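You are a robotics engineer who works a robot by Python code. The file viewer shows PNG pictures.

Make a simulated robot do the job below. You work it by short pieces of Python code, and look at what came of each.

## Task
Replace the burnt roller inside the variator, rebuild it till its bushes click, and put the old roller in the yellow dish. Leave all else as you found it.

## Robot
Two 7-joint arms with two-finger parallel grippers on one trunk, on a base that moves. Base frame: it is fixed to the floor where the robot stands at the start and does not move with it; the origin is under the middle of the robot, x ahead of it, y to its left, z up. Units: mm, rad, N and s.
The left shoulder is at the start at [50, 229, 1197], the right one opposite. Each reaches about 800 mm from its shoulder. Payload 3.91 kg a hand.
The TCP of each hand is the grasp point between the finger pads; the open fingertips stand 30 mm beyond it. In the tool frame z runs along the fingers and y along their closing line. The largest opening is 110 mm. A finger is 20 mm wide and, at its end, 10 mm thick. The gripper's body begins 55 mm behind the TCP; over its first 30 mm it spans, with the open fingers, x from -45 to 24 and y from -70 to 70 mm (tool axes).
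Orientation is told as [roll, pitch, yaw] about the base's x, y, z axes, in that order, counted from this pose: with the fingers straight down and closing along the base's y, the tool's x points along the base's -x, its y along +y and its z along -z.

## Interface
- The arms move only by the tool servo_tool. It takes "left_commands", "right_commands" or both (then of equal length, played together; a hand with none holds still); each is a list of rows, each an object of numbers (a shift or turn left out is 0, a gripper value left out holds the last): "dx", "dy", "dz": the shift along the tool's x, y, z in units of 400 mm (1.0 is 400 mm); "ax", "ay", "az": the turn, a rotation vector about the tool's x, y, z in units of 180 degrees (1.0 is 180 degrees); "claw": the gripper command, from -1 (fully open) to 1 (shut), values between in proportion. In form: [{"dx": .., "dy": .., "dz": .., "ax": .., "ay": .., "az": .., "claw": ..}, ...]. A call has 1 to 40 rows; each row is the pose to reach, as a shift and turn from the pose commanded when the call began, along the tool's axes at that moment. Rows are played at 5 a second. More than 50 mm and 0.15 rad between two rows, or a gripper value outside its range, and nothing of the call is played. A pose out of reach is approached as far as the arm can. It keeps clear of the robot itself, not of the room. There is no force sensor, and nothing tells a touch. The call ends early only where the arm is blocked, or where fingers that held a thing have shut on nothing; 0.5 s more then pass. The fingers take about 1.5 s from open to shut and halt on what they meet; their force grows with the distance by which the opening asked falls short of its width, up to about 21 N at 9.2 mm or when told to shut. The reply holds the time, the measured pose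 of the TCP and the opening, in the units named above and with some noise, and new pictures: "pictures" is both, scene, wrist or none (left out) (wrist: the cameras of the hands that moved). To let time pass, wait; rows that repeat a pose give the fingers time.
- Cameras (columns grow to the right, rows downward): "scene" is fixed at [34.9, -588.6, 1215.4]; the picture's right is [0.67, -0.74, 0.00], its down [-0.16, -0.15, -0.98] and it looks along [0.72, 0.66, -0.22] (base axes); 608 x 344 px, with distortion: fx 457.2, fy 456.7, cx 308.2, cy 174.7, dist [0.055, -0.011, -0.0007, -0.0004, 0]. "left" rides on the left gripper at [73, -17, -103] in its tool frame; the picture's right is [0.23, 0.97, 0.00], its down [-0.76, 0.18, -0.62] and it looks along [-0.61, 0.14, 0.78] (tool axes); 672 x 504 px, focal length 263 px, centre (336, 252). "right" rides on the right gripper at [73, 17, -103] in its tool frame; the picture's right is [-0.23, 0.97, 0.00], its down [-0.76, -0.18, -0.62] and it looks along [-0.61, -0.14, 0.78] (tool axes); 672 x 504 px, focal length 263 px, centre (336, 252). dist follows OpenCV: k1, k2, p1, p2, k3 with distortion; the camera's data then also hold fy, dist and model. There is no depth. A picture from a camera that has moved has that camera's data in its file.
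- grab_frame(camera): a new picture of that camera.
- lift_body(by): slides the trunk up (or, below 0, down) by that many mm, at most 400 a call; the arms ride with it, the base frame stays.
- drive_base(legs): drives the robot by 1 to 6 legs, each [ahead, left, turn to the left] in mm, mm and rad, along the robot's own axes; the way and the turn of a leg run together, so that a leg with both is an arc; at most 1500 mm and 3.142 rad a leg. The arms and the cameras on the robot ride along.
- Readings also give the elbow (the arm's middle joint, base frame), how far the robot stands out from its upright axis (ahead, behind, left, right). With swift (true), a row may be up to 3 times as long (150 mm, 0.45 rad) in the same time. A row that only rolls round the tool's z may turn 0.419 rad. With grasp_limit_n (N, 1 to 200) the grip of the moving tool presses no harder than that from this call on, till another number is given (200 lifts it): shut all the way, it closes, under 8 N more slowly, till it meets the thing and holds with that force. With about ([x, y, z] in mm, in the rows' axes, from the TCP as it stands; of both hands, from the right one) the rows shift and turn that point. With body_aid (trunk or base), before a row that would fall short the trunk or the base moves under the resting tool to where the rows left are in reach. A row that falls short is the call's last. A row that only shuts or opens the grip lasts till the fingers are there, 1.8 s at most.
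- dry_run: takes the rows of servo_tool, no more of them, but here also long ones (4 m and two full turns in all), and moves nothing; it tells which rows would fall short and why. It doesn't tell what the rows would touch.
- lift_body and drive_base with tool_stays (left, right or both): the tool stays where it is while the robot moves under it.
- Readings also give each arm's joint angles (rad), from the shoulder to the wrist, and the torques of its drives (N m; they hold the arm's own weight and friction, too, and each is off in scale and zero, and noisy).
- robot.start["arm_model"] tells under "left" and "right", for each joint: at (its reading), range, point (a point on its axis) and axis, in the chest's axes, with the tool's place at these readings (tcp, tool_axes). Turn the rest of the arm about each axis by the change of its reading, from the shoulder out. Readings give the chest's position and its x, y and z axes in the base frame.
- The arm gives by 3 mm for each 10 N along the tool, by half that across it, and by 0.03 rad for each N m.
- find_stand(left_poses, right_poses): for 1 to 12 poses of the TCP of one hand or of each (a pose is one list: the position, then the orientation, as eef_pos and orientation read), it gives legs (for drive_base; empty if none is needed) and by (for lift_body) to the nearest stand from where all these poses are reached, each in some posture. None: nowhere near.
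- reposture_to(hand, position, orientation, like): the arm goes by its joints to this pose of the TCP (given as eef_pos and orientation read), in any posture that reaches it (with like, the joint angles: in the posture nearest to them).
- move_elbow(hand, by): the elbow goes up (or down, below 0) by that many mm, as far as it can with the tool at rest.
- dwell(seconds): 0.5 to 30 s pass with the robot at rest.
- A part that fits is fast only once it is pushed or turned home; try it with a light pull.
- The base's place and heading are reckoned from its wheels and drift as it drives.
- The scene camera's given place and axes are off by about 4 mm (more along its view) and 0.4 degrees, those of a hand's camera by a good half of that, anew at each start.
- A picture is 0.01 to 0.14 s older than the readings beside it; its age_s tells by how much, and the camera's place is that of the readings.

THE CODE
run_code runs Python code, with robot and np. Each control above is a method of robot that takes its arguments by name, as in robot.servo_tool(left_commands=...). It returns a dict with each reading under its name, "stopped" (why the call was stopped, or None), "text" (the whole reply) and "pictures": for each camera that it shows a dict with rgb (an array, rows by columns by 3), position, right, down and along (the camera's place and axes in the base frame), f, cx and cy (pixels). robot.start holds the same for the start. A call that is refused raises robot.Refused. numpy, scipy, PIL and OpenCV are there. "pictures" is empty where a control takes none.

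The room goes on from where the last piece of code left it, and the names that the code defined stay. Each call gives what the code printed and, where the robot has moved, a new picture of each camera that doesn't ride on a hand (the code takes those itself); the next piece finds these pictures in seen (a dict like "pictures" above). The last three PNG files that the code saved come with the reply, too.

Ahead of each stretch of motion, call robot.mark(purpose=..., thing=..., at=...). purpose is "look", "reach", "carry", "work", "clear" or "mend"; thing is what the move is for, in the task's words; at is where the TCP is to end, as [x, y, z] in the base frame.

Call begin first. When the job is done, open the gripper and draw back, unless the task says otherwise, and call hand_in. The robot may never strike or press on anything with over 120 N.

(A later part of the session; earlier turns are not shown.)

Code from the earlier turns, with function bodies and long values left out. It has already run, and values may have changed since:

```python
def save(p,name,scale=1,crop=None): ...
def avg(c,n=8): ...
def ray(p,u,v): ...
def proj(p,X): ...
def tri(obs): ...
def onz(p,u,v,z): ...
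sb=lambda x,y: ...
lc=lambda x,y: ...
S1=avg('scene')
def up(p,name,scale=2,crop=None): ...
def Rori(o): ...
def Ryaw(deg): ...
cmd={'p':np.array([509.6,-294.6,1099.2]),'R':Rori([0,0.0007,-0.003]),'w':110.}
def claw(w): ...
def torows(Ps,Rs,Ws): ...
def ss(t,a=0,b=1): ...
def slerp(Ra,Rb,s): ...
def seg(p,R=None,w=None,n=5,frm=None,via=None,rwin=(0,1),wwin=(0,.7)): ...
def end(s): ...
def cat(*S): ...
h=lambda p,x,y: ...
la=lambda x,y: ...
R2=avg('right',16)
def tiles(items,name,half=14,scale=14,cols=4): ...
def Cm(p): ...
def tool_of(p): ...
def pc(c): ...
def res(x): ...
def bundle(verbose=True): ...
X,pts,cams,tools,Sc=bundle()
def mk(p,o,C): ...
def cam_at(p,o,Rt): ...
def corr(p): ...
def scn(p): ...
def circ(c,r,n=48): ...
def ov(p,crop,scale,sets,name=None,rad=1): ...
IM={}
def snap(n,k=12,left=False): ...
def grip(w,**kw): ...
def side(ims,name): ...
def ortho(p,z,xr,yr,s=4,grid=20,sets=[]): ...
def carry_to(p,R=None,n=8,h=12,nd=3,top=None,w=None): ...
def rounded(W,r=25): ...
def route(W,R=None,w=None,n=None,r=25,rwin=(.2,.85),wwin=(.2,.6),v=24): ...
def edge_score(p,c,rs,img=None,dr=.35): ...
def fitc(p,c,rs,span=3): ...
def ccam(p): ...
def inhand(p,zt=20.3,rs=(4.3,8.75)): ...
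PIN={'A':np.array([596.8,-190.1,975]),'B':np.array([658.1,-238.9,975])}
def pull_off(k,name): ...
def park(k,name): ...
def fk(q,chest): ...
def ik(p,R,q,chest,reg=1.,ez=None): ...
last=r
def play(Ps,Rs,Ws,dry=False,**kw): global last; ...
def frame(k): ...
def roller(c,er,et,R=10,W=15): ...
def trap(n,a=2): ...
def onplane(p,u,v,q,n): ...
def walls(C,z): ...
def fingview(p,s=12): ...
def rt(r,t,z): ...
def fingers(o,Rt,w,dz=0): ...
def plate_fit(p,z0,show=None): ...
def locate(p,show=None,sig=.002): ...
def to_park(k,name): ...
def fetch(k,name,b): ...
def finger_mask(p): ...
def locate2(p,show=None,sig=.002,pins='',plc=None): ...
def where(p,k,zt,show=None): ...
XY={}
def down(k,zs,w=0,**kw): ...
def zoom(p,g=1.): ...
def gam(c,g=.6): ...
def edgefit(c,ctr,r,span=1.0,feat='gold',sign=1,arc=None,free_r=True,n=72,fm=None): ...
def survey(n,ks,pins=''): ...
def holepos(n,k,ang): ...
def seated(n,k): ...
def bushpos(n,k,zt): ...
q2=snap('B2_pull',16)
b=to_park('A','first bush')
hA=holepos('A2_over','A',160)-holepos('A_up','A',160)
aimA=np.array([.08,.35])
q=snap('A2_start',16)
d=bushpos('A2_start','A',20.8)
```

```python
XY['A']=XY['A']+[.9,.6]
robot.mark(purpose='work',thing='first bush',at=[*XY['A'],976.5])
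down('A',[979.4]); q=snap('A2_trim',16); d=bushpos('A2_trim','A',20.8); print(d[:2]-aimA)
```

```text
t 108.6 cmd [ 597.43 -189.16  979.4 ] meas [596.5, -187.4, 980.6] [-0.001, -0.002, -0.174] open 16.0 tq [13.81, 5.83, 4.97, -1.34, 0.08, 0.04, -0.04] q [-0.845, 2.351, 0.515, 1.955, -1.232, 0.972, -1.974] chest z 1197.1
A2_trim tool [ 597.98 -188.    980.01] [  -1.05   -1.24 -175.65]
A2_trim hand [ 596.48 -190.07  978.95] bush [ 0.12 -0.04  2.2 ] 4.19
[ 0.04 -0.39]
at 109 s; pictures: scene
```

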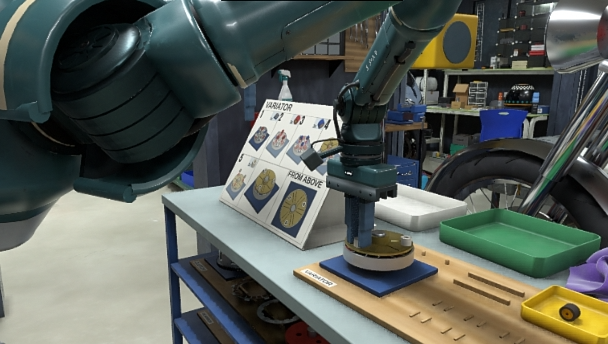

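```python
XY['A']=XY['A']+[.1,.4]
down('A',[978.8,977.2,975.6]); q=snap('A2_seat',16); d=bushpos('A2_seat','A',20.8); seated('A2_seat','A')
side([zoom(IM['A2_trim']),zoom(q),zoom(IM['A_on'])],'a.png')
side([ov(q['S'],(335,210,425,280),8.5,[]),ov(IM['A_on']['S'],(335,210,425,280),8.5,[])],'b.png')
```

```text
t 109.6 cmd [ 597.53 -188.76  975.6 ] meas [595.0, -187.8, 978.3] [-0.001, -0.004, -0.174] open 16.0 tq [12.94, 5.46, 4.29, -1.19, 0.04, -0.05, -0.09] q [-0.85, 2.353, 0.513, 1.955, -1.236, 0.967, -1.972] chest z 1197.2
A2_seat tool [ 595.86 -187.5   978.17] [  -0.61   -2.11 -176.06]
A2_seat hand [ 596.31 -189.68  977.11] bush [-0.08  0.38  0.36] 4.22
A2_seat seated [0.13 0.29]
at 110 s; pictures: scene, a.png, b.png
```

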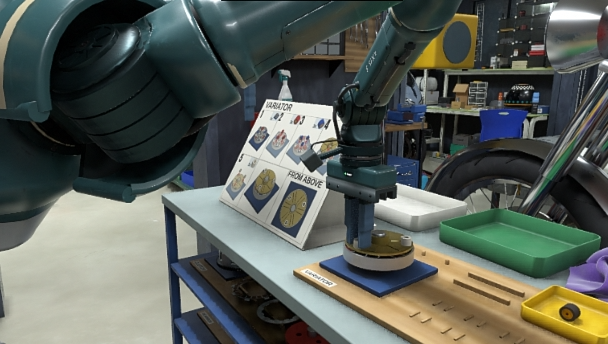

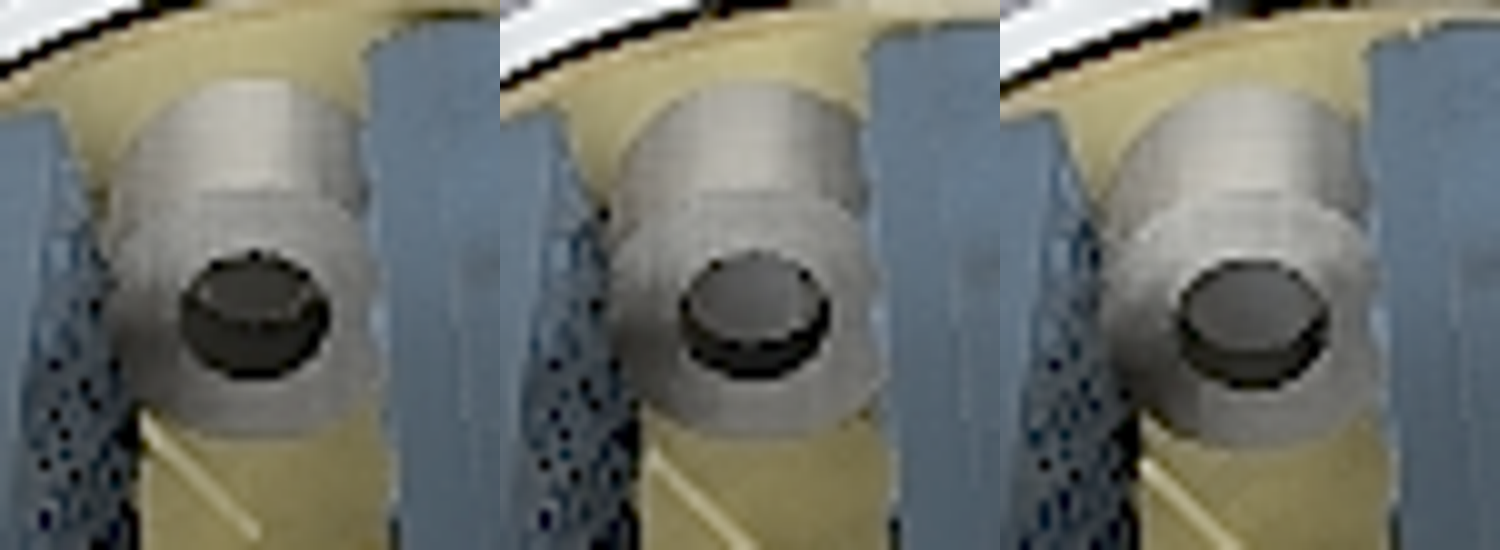

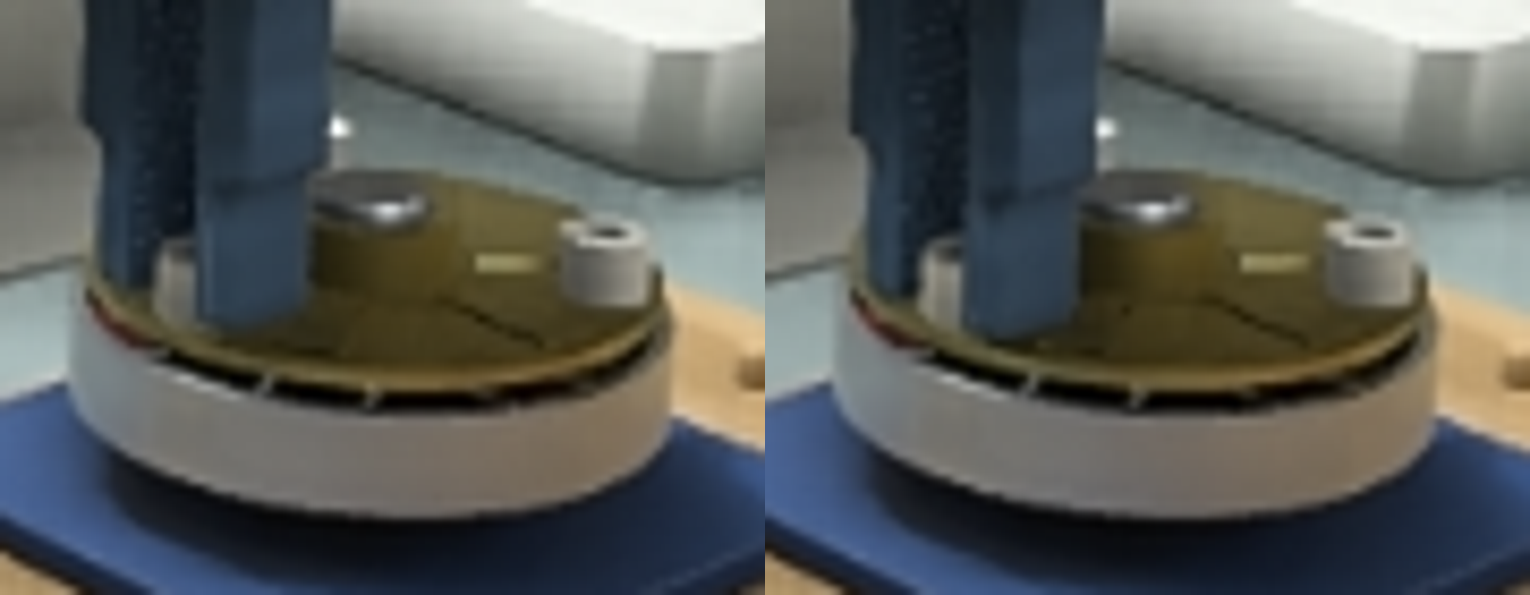

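```python
down('A',[973,971.2,971.2,974.5,977.3,978.6]); q2=snap('A2_pull',16); d=bushpos('A2_pull','A',21.15); seated('A2_pull','A')
side([zoom(q),zoom(q2),zoom(IM['A_on'])],'a.png')
```

```text
t 110.9 cmd [ 597.53 -188.76  978.6 ] meas [595.0, -187.8, 978.3] [-0.001, -0.002, -0.174] open 16.0 tq [15.83, 4.68, 5.01, -1.1, 0.15, 0.18, -0.11] q [-0.848, 2.353, 0.513, 1.957, -1.236, 0.967, -1.972] chest z 1197.0
A2_pull tool [ 595.84 -187.53  978.23] [  -0.21   -1.72 -175.79]
A2_pull hand [ 596.33 -189.66  977.11] bush [0.16 0.32 0.01] 4.22
A2_pull seated [0.16 0.31]
at 111 s; pictures: scene, a.png
```

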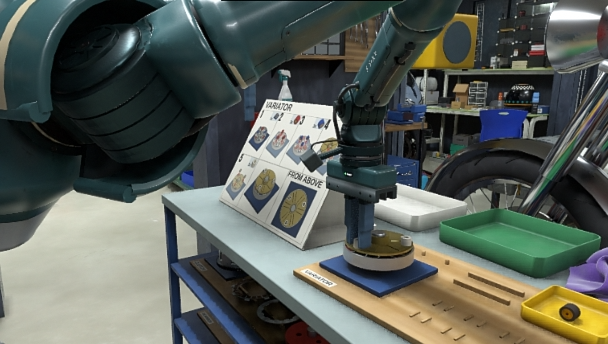

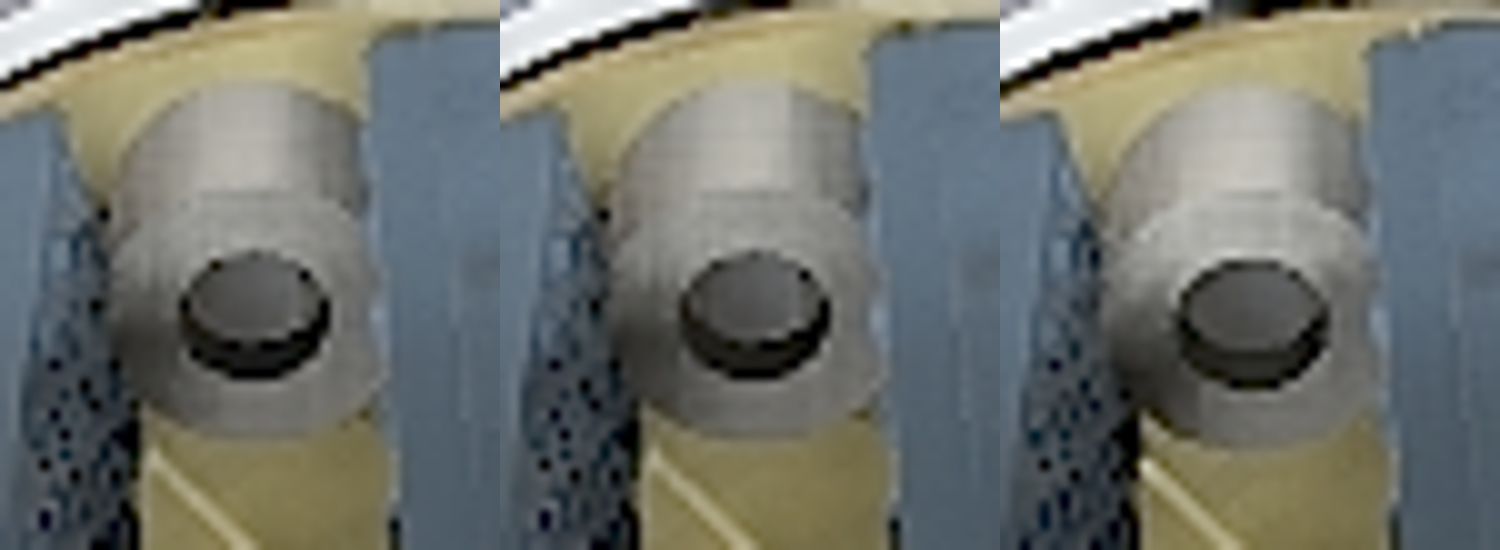

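```python
E=np.array([520,-240,1095.])
robot.mark(purpose='clear',thing='variator',at=E.tolist())
down('A',[977.5]*2,w=30)
play(*route([np.r_[XY['A'],1025],E],w=110,r=30,wwin=(.25,.85),n=8)); q=snap('end',16); q['rd']=dict(q['rd'])
SE=avg('scene',20)
side([ov(S1,(335,210,425,280),8.5,[]),ov(SE,(335,210,425,280),8.5,[])],'a.png')
c=cam_at(q,*locate2(q,sig=.001)[:2]); ov(c,(0,0,672,400),2,[circ(pts[k],8.75,24) for k in 'ABC'],'b.png')
side([ov(S1,(200,90,608,344),1.9,[]),ov(SE,(200,90,608,344),1.9,[])],'c.png')
```

```text
t 111.6 cmd [ 597.53 -188.76  977.5 ] meas [595.1, -187.9, 978.5] [0.0, -0.002, -0.174] open 30.1 tq [13.52, 5.42, 4.62, -1.21, 0.07, 0.08, -0.06] q [-0.848, 2.351, 0.513, 1.955, -1.236, 0.967, -1.972] chest z 1197.2
t 113.8 cmd [ 520. -240. 1095.] meas [518.7, -240.7, 1095.4] [-0.004, 0.0, -0.176] open 110.3 tq [8.76, 10.52, 4.74, -1.44, -0.05, 0.01, -0.1] q [-0.281, 2.026, 0.415, 2.213, -1.159, 1.395, -2.004] chest z 1197.3
end tool [ 519.34 -240.   1095.87] [  -3.93   -1.37 -175.63]
at 114 s; pictures: scene, a.png, b.png, c.png
```

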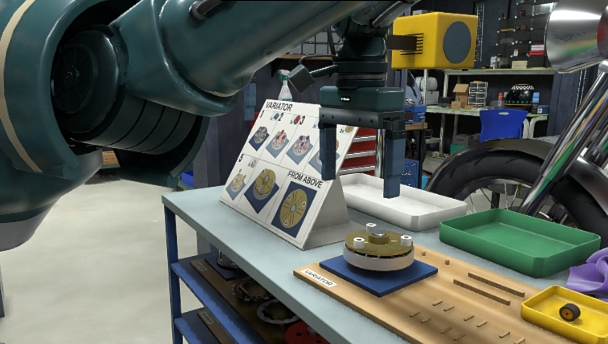

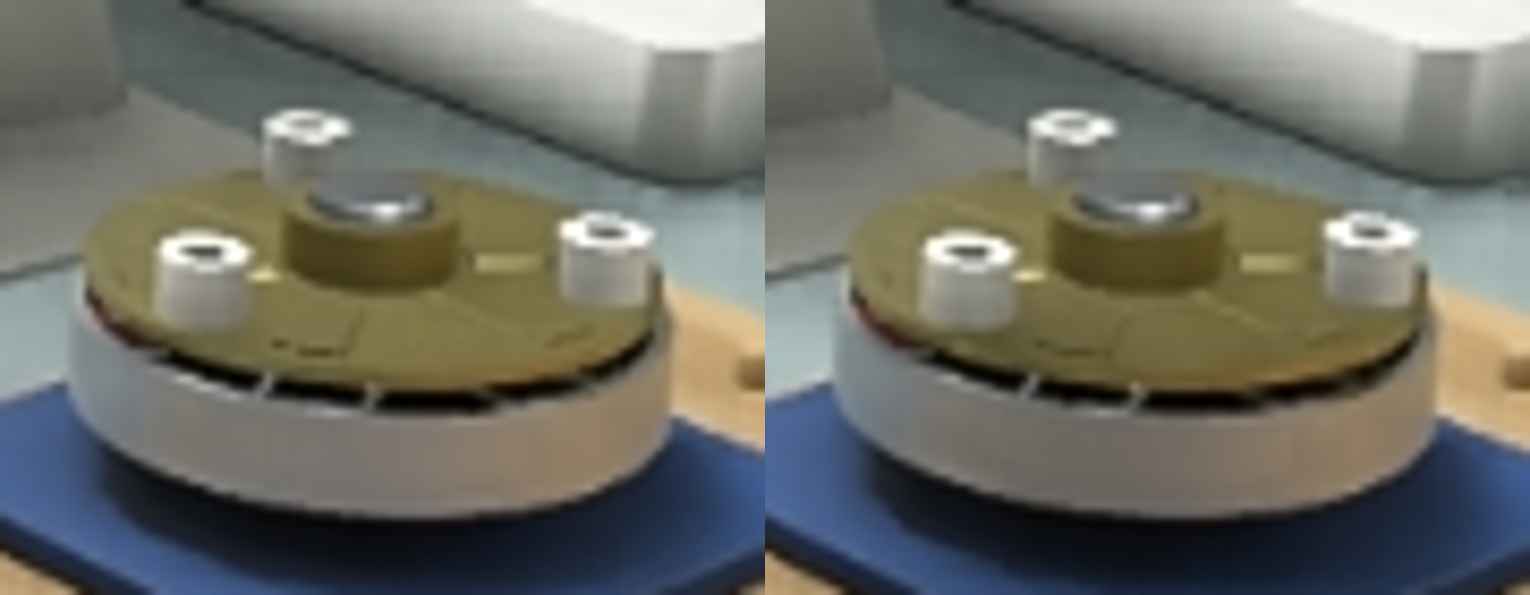

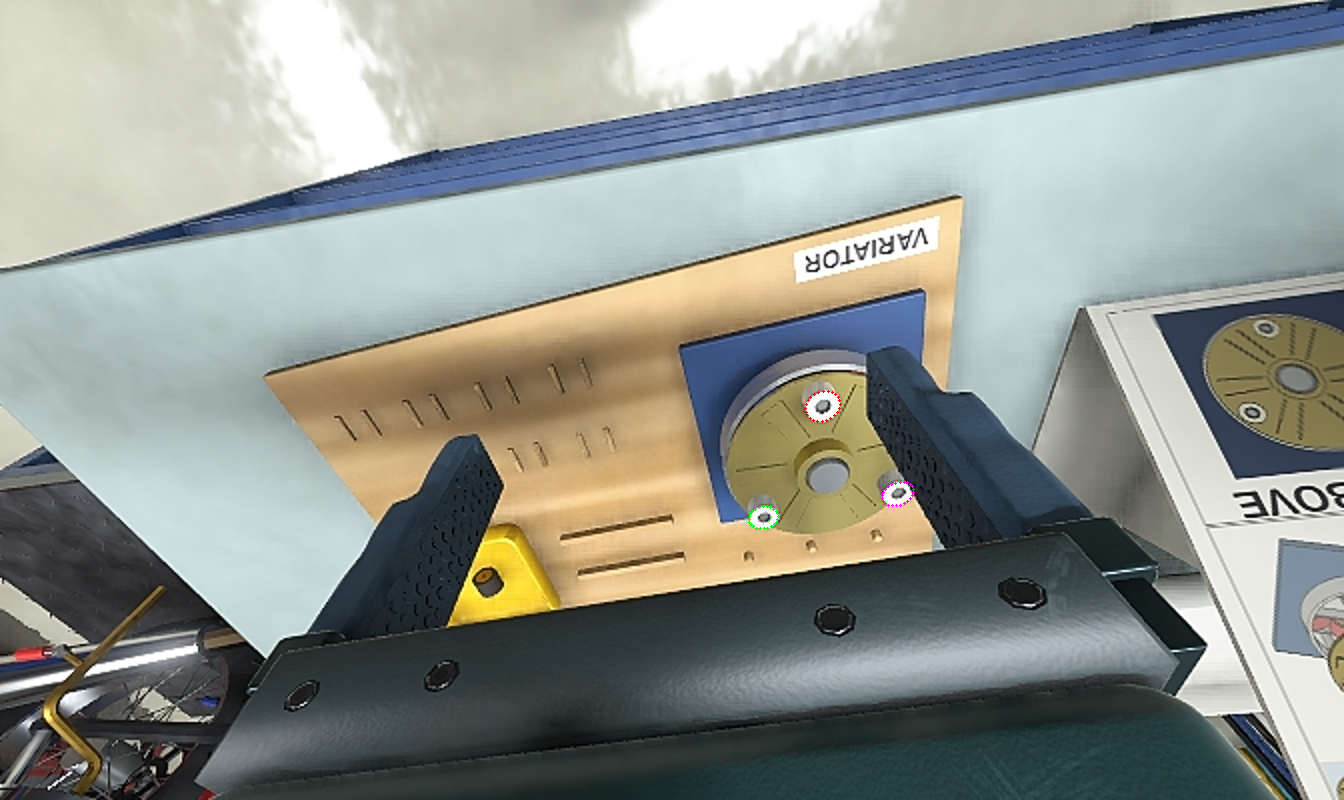

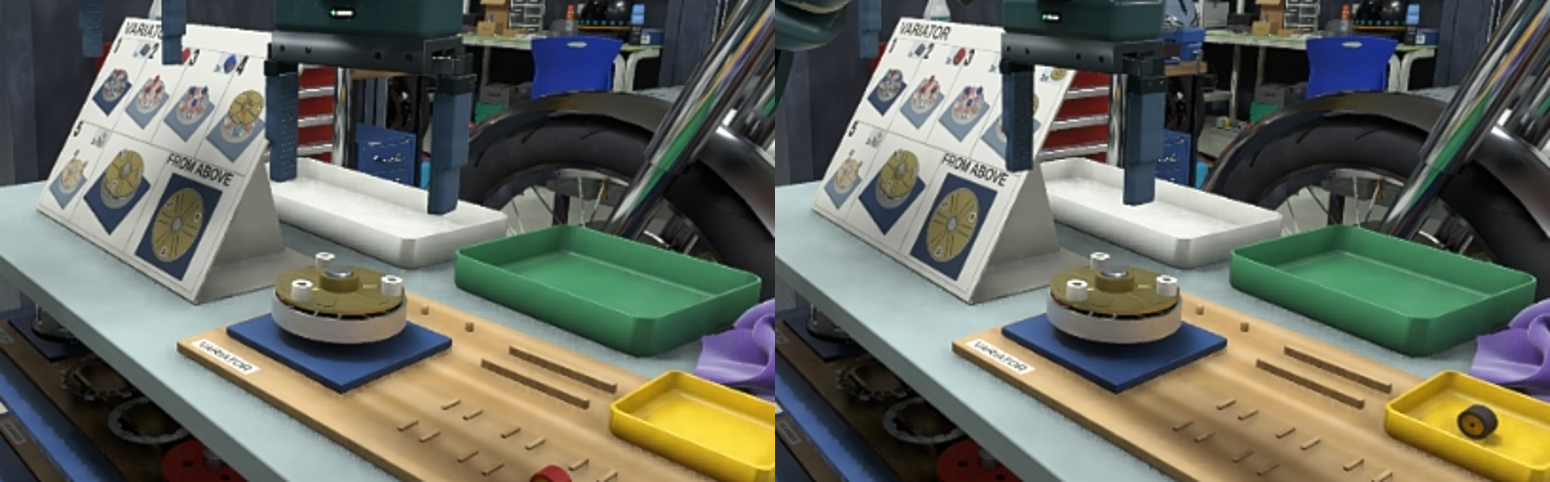

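Request:
hand_in()

```text
Handed in.
```

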